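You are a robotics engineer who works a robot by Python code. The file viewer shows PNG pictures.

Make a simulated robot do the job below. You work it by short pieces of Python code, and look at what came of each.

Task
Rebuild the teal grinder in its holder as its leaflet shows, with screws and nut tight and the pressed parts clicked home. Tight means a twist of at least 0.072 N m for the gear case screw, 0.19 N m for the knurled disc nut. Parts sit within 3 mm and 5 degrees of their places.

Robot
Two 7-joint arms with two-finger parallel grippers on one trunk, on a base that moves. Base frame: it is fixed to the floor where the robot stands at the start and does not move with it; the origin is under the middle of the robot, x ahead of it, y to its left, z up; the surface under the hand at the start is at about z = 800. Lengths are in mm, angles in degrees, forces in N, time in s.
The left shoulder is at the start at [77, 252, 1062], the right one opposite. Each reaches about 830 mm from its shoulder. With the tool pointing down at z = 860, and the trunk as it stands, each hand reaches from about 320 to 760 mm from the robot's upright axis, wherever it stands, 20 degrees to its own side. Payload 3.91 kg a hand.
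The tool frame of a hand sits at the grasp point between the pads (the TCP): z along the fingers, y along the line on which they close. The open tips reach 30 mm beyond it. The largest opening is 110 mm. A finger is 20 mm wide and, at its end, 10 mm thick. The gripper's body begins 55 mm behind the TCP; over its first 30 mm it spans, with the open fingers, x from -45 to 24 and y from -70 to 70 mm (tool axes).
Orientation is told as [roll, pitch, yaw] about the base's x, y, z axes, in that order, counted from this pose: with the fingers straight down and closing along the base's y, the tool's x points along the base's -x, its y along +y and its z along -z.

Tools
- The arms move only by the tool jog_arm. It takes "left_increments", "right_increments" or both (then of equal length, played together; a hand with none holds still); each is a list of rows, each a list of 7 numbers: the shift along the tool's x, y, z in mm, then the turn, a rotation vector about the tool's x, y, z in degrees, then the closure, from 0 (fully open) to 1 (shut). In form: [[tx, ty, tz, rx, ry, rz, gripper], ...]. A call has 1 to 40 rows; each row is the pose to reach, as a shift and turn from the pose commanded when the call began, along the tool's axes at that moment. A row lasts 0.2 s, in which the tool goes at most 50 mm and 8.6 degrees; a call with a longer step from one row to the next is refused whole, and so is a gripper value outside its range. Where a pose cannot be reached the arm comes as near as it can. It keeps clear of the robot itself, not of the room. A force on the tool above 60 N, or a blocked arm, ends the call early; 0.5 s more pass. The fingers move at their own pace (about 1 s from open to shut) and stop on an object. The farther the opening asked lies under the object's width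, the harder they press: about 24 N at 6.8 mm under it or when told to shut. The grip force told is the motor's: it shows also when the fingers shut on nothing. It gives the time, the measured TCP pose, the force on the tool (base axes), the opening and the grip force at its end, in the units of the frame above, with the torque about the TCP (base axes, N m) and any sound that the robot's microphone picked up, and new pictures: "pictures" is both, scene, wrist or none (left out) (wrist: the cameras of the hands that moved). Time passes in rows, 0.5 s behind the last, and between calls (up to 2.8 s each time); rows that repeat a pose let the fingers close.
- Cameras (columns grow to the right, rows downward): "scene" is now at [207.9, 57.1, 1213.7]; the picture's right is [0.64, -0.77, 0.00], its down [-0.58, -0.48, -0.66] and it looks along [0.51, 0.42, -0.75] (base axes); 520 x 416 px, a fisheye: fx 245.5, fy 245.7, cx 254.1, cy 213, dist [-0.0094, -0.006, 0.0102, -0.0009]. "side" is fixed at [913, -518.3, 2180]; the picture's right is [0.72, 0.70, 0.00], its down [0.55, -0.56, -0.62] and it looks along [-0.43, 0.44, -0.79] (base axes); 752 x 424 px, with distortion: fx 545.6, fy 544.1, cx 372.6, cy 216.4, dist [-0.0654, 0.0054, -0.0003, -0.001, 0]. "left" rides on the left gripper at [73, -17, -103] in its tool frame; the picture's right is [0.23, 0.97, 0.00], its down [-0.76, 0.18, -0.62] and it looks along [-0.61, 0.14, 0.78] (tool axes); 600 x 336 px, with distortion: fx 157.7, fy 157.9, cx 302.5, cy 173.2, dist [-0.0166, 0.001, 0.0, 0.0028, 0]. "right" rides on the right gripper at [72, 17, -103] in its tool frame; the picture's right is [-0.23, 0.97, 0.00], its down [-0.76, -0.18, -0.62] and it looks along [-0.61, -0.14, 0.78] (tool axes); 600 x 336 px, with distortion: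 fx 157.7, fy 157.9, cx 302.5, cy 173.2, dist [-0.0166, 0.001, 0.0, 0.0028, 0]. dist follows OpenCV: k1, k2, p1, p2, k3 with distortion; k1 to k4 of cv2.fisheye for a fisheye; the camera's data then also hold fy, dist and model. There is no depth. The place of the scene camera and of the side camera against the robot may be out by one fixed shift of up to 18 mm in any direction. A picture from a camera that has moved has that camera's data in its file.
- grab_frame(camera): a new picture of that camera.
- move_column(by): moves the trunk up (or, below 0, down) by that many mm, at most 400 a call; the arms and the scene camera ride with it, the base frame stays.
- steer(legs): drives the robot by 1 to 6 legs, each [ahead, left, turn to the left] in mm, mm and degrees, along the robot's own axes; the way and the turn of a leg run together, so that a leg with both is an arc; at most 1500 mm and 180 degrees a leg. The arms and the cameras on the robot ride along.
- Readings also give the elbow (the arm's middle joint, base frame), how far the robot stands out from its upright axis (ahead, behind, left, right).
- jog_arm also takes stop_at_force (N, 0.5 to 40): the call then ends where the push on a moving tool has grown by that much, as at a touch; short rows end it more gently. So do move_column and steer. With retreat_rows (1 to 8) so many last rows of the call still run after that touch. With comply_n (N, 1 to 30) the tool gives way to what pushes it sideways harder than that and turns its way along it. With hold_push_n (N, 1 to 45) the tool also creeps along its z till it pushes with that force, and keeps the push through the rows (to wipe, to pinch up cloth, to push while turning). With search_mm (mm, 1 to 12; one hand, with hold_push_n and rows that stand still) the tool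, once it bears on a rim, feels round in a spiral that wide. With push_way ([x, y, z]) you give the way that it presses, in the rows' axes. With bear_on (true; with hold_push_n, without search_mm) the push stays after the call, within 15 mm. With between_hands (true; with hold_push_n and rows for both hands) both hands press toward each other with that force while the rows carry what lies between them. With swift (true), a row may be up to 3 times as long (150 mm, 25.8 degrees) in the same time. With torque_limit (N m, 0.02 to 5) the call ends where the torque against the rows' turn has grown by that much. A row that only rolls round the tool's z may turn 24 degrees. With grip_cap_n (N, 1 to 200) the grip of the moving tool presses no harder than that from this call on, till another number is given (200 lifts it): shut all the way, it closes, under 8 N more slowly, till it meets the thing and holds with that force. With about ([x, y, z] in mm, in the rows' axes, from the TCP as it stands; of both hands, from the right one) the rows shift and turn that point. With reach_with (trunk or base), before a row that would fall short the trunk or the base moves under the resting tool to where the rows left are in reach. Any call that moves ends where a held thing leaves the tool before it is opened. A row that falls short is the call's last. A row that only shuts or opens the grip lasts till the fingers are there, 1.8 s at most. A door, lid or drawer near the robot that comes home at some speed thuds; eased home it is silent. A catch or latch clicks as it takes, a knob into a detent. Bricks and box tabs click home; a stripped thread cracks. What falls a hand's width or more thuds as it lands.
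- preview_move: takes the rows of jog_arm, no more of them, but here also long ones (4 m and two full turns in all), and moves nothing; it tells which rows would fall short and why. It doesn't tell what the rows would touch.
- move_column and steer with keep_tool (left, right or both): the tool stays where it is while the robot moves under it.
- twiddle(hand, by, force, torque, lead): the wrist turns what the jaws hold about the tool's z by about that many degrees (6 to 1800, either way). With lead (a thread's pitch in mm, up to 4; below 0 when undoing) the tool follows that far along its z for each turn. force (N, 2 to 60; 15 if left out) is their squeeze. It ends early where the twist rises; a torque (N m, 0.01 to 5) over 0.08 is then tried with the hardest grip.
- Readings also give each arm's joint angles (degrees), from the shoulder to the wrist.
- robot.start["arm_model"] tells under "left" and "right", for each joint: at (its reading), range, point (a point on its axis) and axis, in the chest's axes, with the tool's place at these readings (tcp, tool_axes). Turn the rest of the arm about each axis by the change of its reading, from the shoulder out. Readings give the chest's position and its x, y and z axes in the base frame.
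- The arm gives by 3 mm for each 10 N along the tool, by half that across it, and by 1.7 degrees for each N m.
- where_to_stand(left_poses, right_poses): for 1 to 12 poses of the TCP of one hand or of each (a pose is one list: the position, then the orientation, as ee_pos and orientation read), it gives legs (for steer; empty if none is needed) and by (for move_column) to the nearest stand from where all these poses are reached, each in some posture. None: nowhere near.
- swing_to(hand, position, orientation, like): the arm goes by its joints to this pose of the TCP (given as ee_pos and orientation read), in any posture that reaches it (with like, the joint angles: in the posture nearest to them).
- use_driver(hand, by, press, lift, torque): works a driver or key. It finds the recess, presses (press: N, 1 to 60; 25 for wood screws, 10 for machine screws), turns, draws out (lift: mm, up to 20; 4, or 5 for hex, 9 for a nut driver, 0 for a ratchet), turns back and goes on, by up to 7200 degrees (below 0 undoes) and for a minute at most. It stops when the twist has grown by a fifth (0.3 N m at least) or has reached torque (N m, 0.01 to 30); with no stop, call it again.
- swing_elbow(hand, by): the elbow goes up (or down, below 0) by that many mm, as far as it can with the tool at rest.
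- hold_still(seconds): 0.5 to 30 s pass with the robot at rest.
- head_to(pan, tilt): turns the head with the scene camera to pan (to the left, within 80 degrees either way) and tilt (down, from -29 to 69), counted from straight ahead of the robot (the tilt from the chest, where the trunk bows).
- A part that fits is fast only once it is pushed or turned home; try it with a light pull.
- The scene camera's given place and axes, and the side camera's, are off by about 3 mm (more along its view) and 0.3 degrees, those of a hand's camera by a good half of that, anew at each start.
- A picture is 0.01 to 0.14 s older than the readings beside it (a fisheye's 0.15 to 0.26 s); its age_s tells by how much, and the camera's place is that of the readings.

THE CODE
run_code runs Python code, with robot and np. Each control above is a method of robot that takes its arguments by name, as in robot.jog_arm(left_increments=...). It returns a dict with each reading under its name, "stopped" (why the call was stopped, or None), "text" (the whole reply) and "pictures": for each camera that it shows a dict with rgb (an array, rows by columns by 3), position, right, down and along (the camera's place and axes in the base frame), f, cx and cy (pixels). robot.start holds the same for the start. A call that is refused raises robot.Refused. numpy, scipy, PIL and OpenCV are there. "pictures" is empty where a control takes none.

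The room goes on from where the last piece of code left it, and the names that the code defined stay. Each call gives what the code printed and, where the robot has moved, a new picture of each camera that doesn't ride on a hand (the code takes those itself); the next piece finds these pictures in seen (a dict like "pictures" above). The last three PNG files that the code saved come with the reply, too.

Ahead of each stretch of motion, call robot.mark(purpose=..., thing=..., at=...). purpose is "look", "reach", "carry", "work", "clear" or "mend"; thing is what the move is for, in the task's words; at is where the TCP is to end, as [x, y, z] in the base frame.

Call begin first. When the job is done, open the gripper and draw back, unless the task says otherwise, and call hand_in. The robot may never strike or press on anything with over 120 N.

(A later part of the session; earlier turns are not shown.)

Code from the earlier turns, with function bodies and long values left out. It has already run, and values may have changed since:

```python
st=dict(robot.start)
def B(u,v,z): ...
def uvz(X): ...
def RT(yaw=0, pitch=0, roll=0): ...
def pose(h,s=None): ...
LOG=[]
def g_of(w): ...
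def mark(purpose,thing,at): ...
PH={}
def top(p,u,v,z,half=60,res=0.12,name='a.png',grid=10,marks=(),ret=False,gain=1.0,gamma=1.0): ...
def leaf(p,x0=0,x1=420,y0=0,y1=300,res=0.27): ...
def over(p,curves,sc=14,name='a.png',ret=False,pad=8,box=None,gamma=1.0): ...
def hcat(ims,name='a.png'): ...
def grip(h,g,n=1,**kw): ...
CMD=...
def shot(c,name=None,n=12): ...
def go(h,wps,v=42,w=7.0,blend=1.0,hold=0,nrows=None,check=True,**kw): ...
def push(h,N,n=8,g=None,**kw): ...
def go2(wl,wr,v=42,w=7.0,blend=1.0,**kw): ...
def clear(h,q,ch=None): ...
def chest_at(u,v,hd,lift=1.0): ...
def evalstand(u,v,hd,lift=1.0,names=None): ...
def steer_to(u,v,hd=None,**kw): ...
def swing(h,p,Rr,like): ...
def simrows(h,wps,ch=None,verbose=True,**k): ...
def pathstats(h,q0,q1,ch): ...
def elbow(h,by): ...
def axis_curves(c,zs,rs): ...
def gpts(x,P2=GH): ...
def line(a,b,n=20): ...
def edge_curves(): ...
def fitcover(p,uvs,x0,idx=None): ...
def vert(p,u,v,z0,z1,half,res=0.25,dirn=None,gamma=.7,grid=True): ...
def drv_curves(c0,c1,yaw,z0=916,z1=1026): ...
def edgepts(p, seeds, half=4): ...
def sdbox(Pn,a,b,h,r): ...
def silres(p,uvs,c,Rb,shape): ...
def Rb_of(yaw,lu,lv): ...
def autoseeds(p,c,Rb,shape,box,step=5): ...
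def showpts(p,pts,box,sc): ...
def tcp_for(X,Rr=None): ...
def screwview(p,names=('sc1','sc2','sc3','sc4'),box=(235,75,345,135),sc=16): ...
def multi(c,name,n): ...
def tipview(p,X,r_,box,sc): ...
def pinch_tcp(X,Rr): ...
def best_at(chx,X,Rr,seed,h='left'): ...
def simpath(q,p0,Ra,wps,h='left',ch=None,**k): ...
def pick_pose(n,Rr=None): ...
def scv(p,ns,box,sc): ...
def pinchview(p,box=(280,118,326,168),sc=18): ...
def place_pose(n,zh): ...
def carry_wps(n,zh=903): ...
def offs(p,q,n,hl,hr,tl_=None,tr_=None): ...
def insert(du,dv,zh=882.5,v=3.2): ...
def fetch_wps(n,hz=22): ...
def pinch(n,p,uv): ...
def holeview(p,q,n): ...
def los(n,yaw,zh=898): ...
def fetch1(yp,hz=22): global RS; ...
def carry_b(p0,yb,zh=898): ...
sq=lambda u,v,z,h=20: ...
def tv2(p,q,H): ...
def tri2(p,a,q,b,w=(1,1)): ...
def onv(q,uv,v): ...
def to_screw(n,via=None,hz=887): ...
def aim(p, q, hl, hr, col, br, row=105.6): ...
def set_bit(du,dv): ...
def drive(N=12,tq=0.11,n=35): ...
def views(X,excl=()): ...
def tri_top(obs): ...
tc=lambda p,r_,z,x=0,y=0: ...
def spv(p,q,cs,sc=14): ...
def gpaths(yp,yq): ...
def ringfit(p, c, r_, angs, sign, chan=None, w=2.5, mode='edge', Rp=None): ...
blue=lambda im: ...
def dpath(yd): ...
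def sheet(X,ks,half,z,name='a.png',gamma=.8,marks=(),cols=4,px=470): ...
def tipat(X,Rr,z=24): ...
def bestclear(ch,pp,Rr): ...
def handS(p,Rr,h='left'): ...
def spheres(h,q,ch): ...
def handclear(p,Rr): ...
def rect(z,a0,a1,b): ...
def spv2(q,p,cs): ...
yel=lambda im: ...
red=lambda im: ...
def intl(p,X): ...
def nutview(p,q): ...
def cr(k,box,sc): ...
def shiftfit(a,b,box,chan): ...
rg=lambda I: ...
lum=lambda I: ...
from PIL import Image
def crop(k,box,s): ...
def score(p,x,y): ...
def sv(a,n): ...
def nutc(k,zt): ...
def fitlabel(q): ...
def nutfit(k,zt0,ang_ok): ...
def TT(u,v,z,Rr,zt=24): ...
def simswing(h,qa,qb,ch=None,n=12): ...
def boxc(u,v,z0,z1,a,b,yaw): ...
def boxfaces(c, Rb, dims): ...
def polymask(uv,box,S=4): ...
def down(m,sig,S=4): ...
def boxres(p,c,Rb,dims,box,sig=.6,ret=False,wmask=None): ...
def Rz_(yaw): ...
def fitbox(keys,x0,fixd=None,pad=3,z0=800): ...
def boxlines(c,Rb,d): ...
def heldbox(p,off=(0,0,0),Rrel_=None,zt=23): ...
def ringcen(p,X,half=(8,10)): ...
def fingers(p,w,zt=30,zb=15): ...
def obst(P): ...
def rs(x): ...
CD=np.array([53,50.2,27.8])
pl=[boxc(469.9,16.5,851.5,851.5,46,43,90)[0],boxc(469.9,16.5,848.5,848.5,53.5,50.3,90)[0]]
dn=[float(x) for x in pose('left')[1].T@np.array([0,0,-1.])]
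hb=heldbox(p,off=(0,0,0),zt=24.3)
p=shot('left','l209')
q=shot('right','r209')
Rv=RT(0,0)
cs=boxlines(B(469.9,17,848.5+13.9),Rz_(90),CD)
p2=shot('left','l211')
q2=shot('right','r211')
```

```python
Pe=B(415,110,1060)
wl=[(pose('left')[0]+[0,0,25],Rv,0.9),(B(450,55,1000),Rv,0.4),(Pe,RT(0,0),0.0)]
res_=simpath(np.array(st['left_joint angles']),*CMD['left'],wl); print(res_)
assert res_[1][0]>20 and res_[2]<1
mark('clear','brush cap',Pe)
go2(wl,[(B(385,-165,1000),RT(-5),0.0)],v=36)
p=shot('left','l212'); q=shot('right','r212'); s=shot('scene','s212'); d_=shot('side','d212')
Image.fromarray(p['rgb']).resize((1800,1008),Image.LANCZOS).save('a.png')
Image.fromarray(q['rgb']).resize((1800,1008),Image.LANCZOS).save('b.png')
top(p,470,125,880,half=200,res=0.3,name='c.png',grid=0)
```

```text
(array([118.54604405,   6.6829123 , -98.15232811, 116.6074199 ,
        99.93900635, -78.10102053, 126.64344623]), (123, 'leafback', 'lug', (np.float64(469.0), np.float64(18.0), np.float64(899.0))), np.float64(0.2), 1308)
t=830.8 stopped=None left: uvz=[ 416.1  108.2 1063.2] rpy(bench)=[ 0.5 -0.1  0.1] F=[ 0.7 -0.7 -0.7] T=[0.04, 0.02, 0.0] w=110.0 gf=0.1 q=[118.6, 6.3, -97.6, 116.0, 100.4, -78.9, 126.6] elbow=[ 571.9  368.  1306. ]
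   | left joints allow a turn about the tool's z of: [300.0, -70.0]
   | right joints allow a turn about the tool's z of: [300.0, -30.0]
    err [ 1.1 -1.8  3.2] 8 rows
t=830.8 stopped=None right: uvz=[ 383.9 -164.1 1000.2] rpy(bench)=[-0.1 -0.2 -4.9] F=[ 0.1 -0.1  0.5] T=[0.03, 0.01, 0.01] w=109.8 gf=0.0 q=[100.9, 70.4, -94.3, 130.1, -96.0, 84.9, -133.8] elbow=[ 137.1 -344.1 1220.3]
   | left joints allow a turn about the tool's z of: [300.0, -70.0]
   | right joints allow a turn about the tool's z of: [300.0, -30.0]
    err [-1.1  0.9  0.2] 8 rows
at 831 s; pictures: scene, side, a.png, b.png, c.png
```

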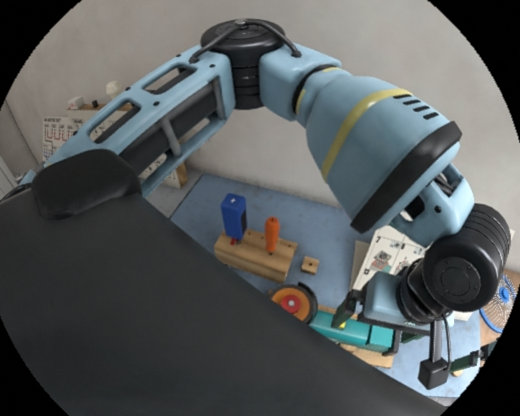

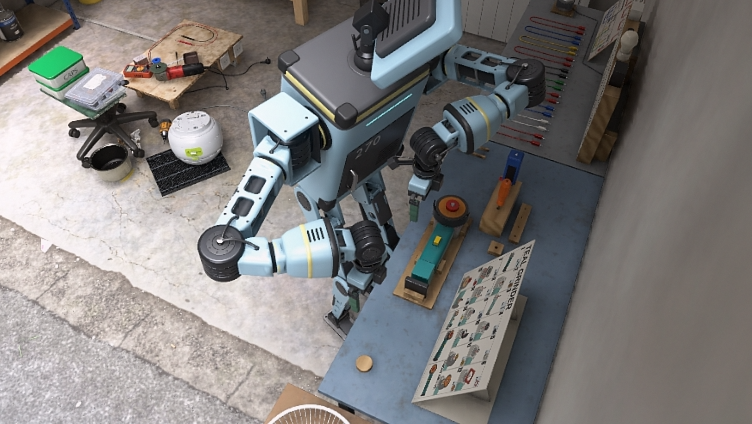

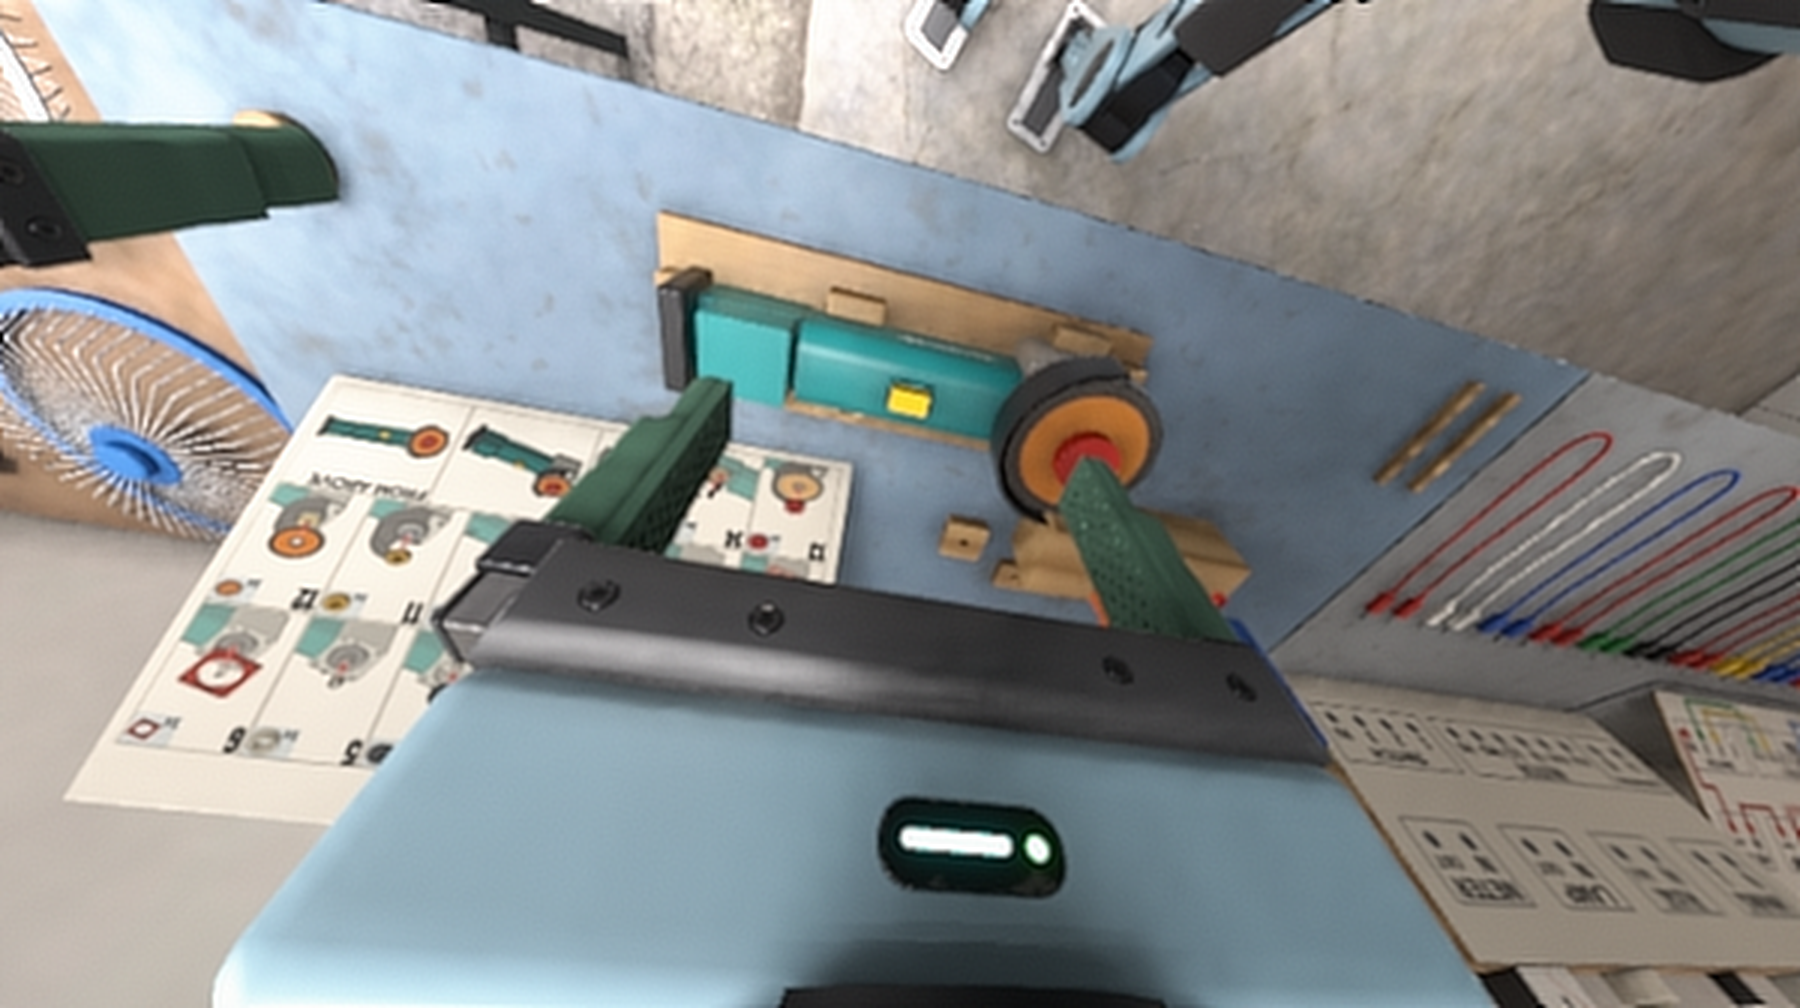

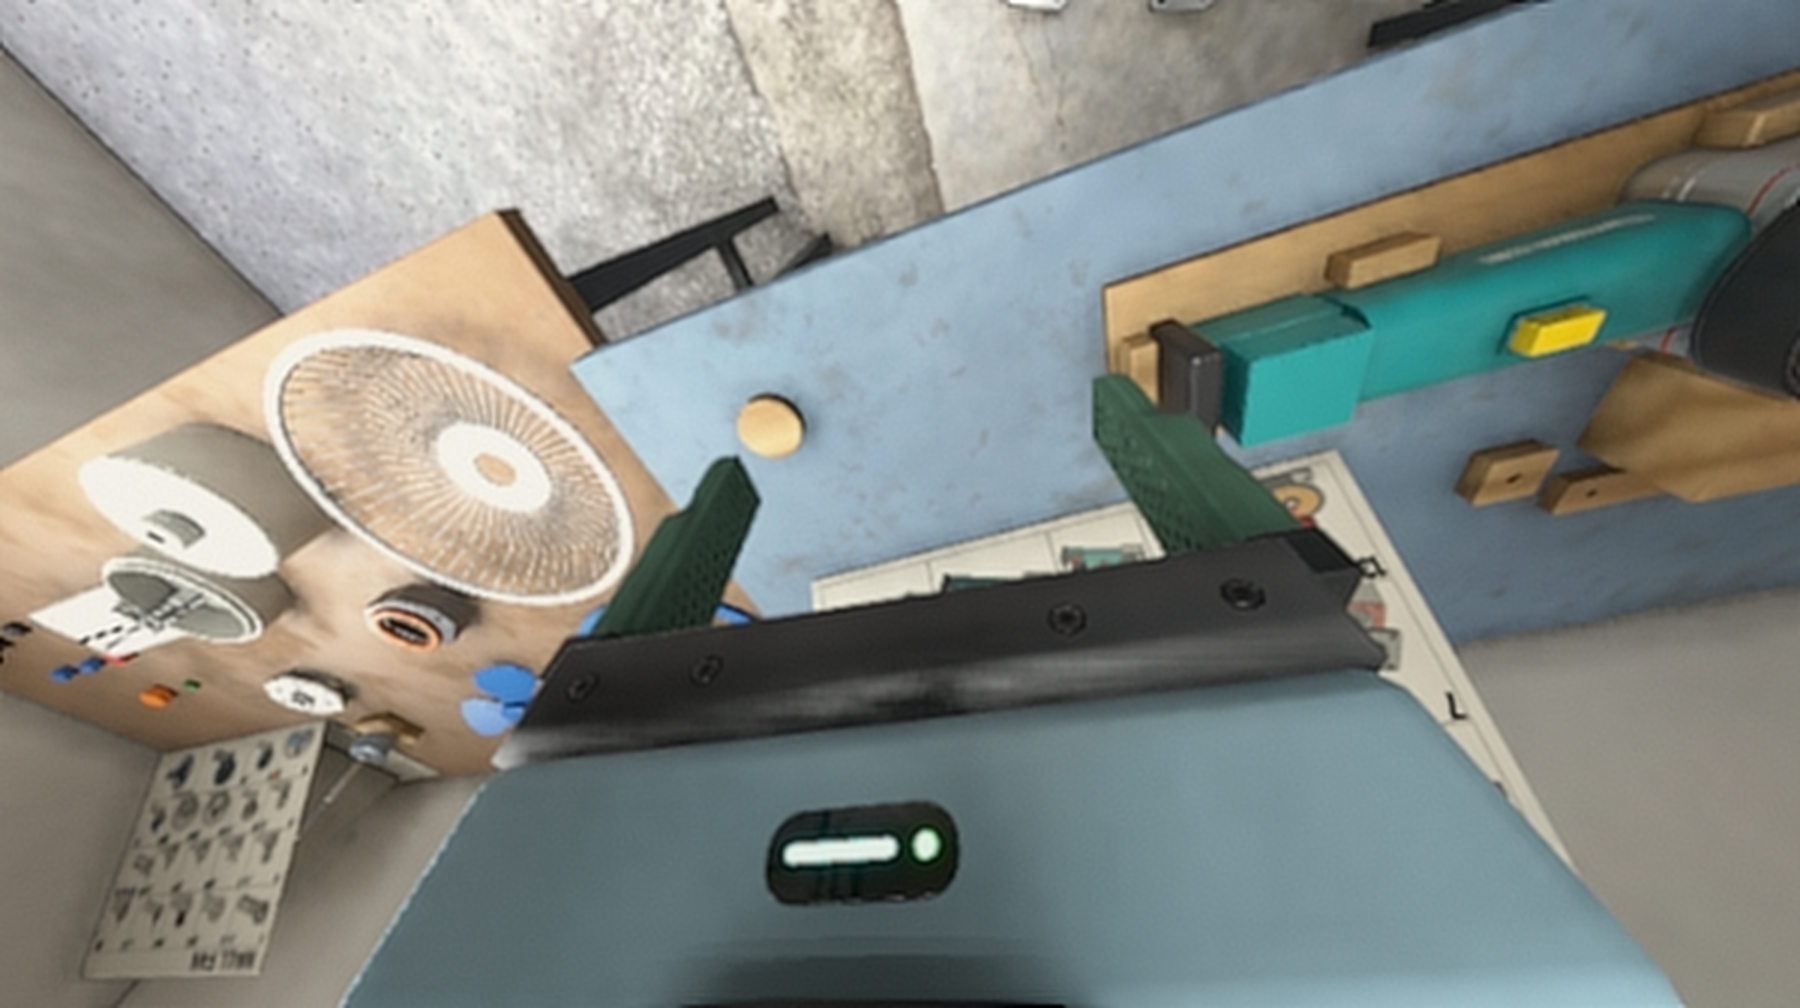

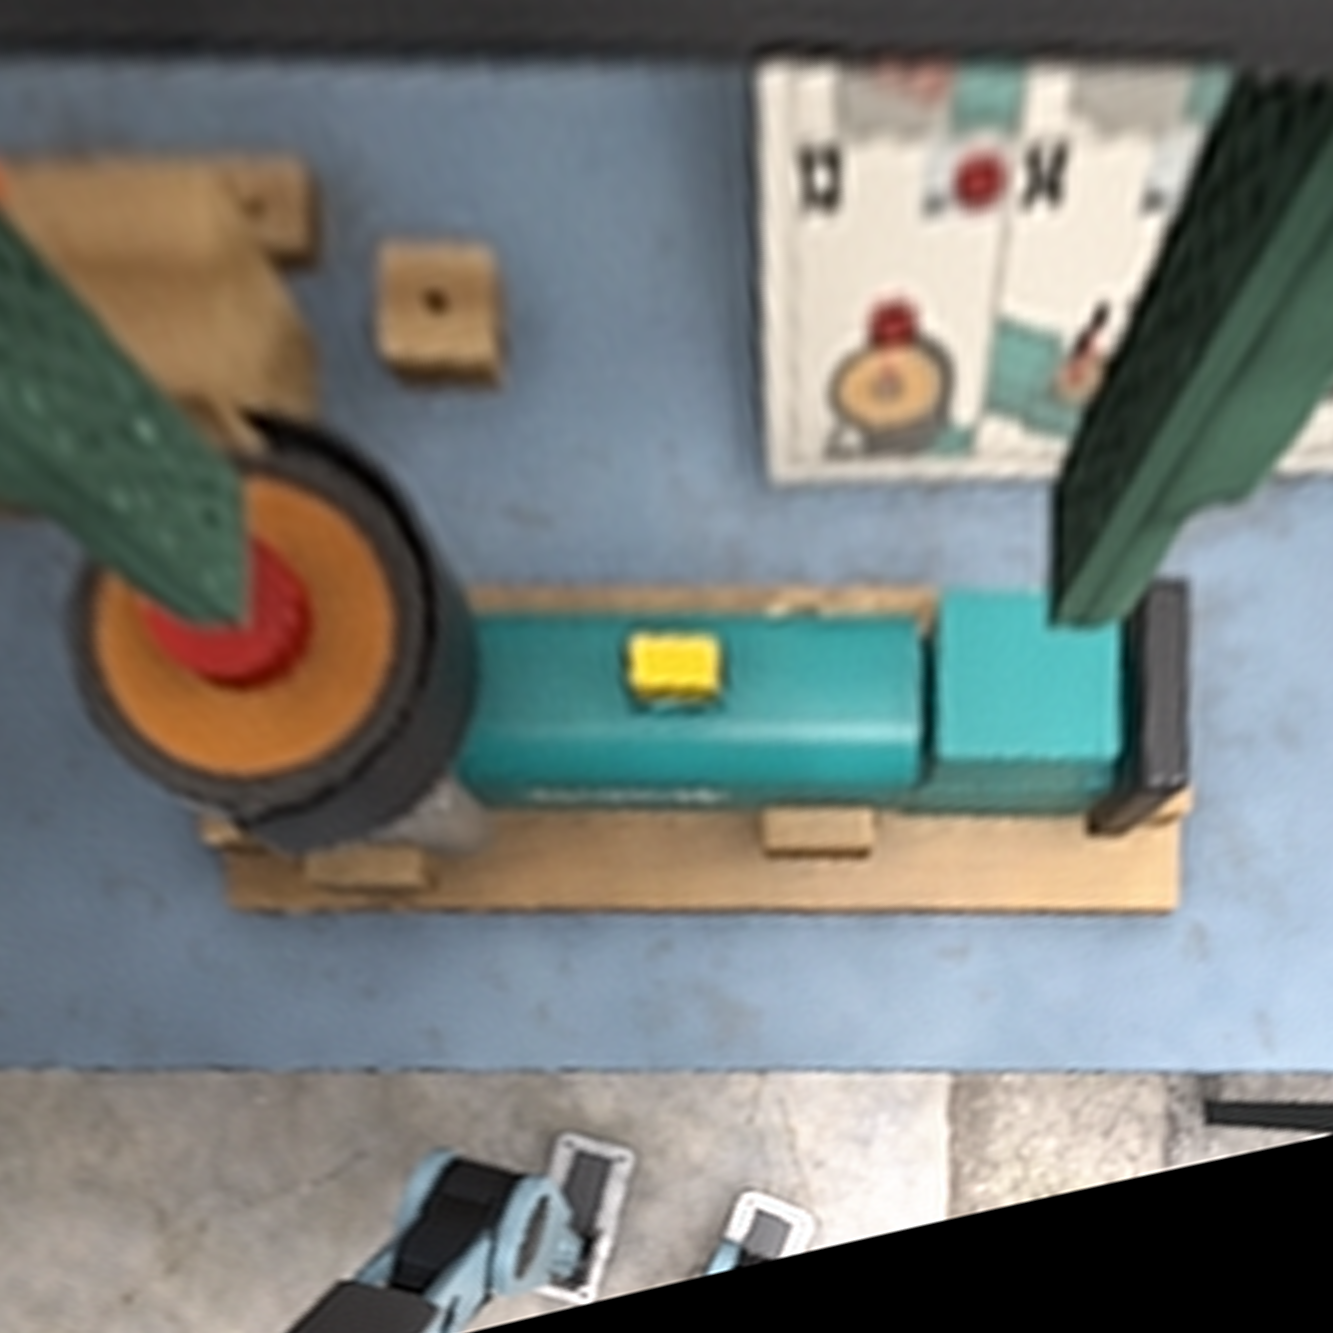

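```python
hcat([crop(PH[k],345,95,620,424,3,ret=True) for k in('side0','d212')],'a.png')
print([(l['time'],l['heard']) for l in LOG if 'heard' in l])
sv(leaf(PH['l183'],270,420,205,300,res=0.15),'b.png')
top(PH['l165'],470,239,905,half=80,res=0.2,name='c.png',grid=0)
```

```text
[(51.5, 'snap'), (112.1, 'pop'), (114.6, 'snap'), (466.3, 'snap'), (489.4, 'snap'), (540.6, 'pop'), (617.5, 'snap'), (719.5, 'pop'), (723.1, 'snap'), (799.5, 'snap'), (801.0, 'pop'), (802.3, 'snap'), (828.7, 'snap')]
at 831 s; pictures: a.png, b.png, c.png
```

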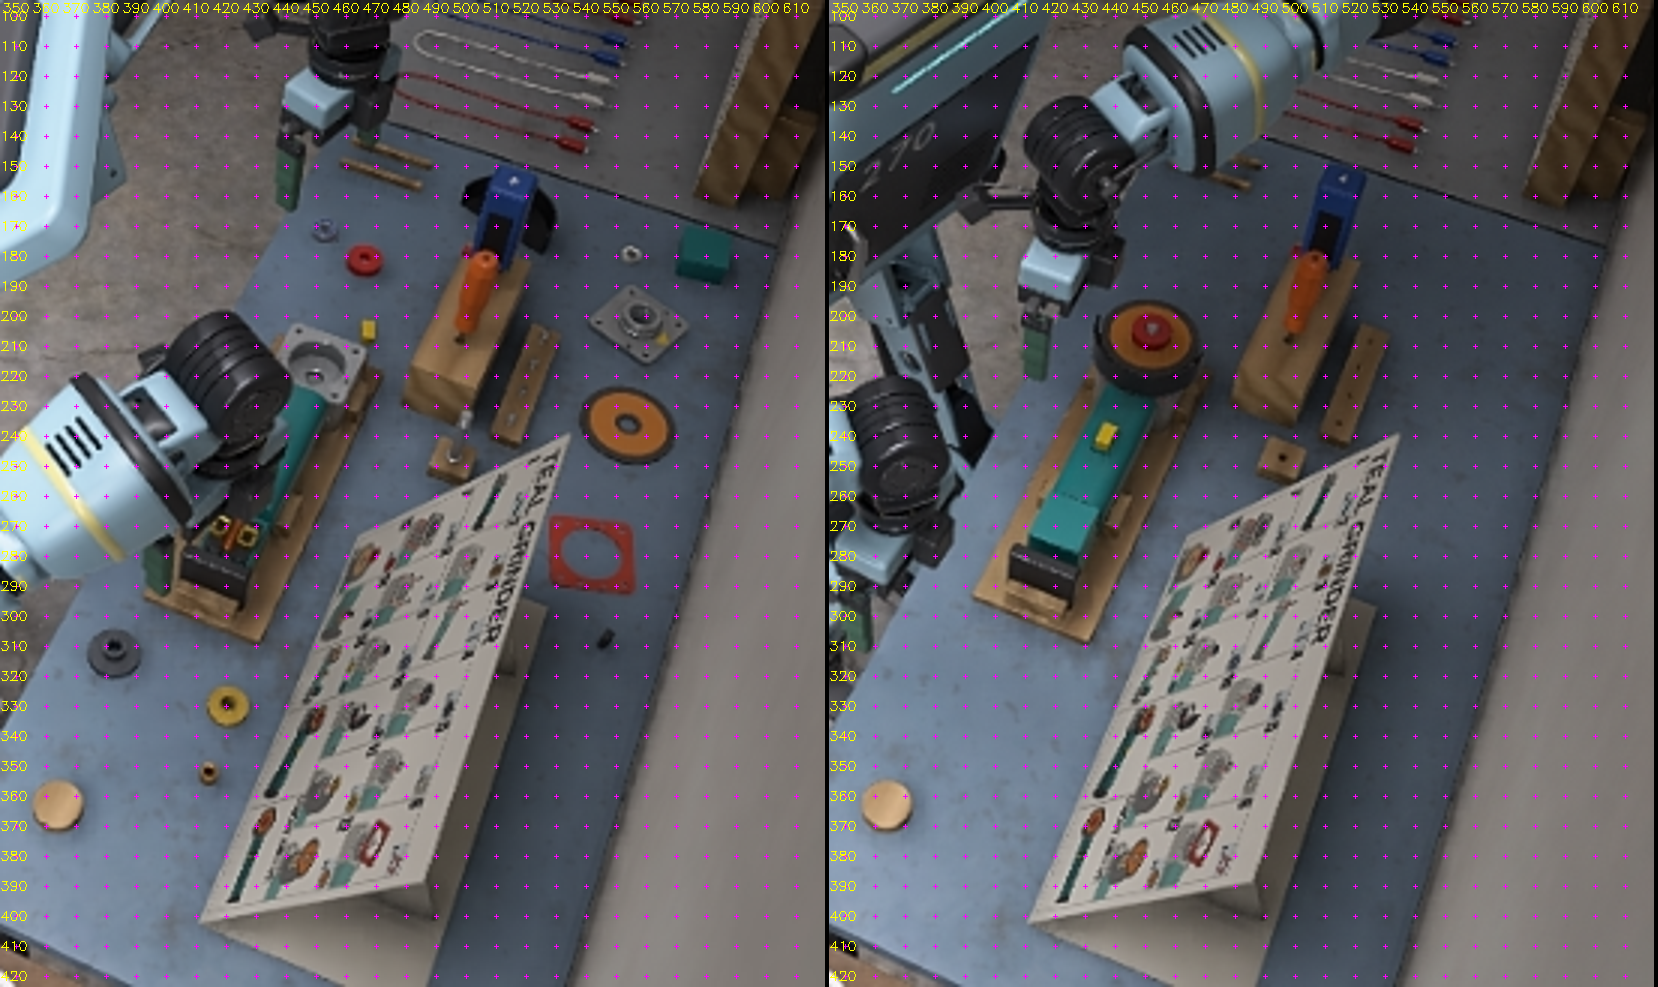

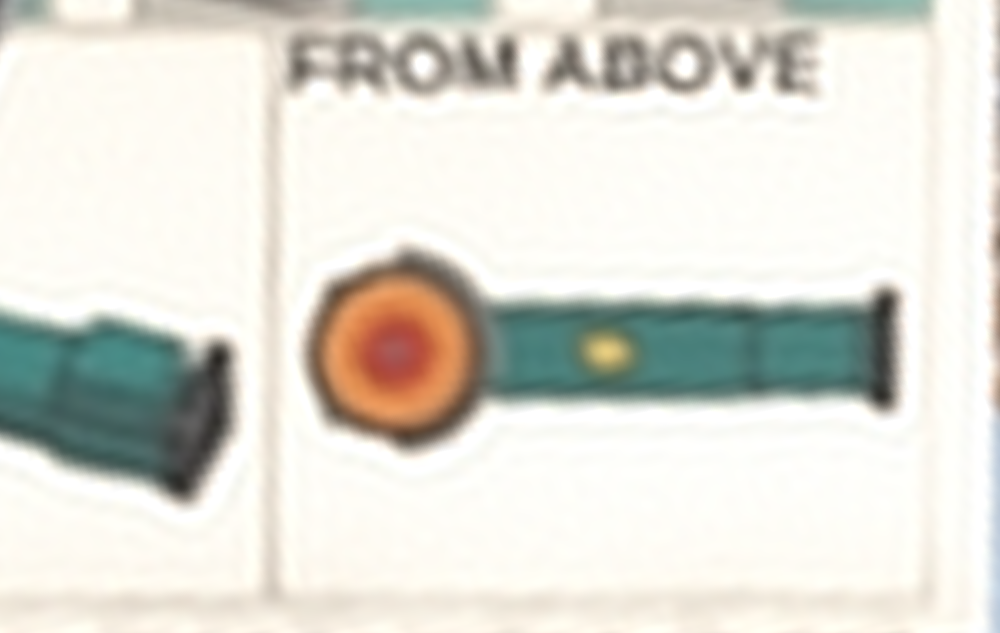

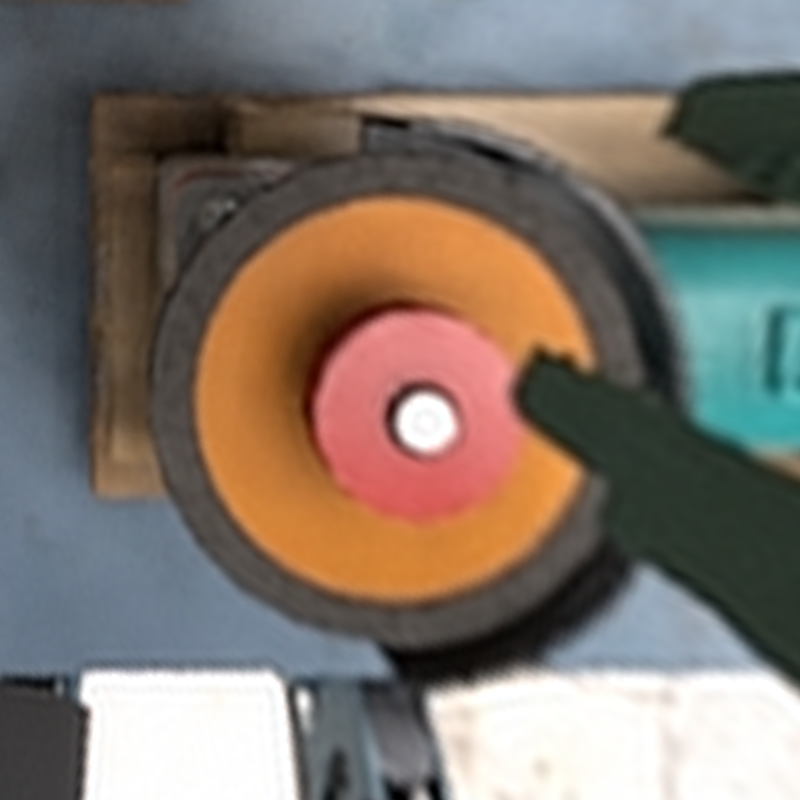

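Request:
hand_in()

```text
Handed in.
```

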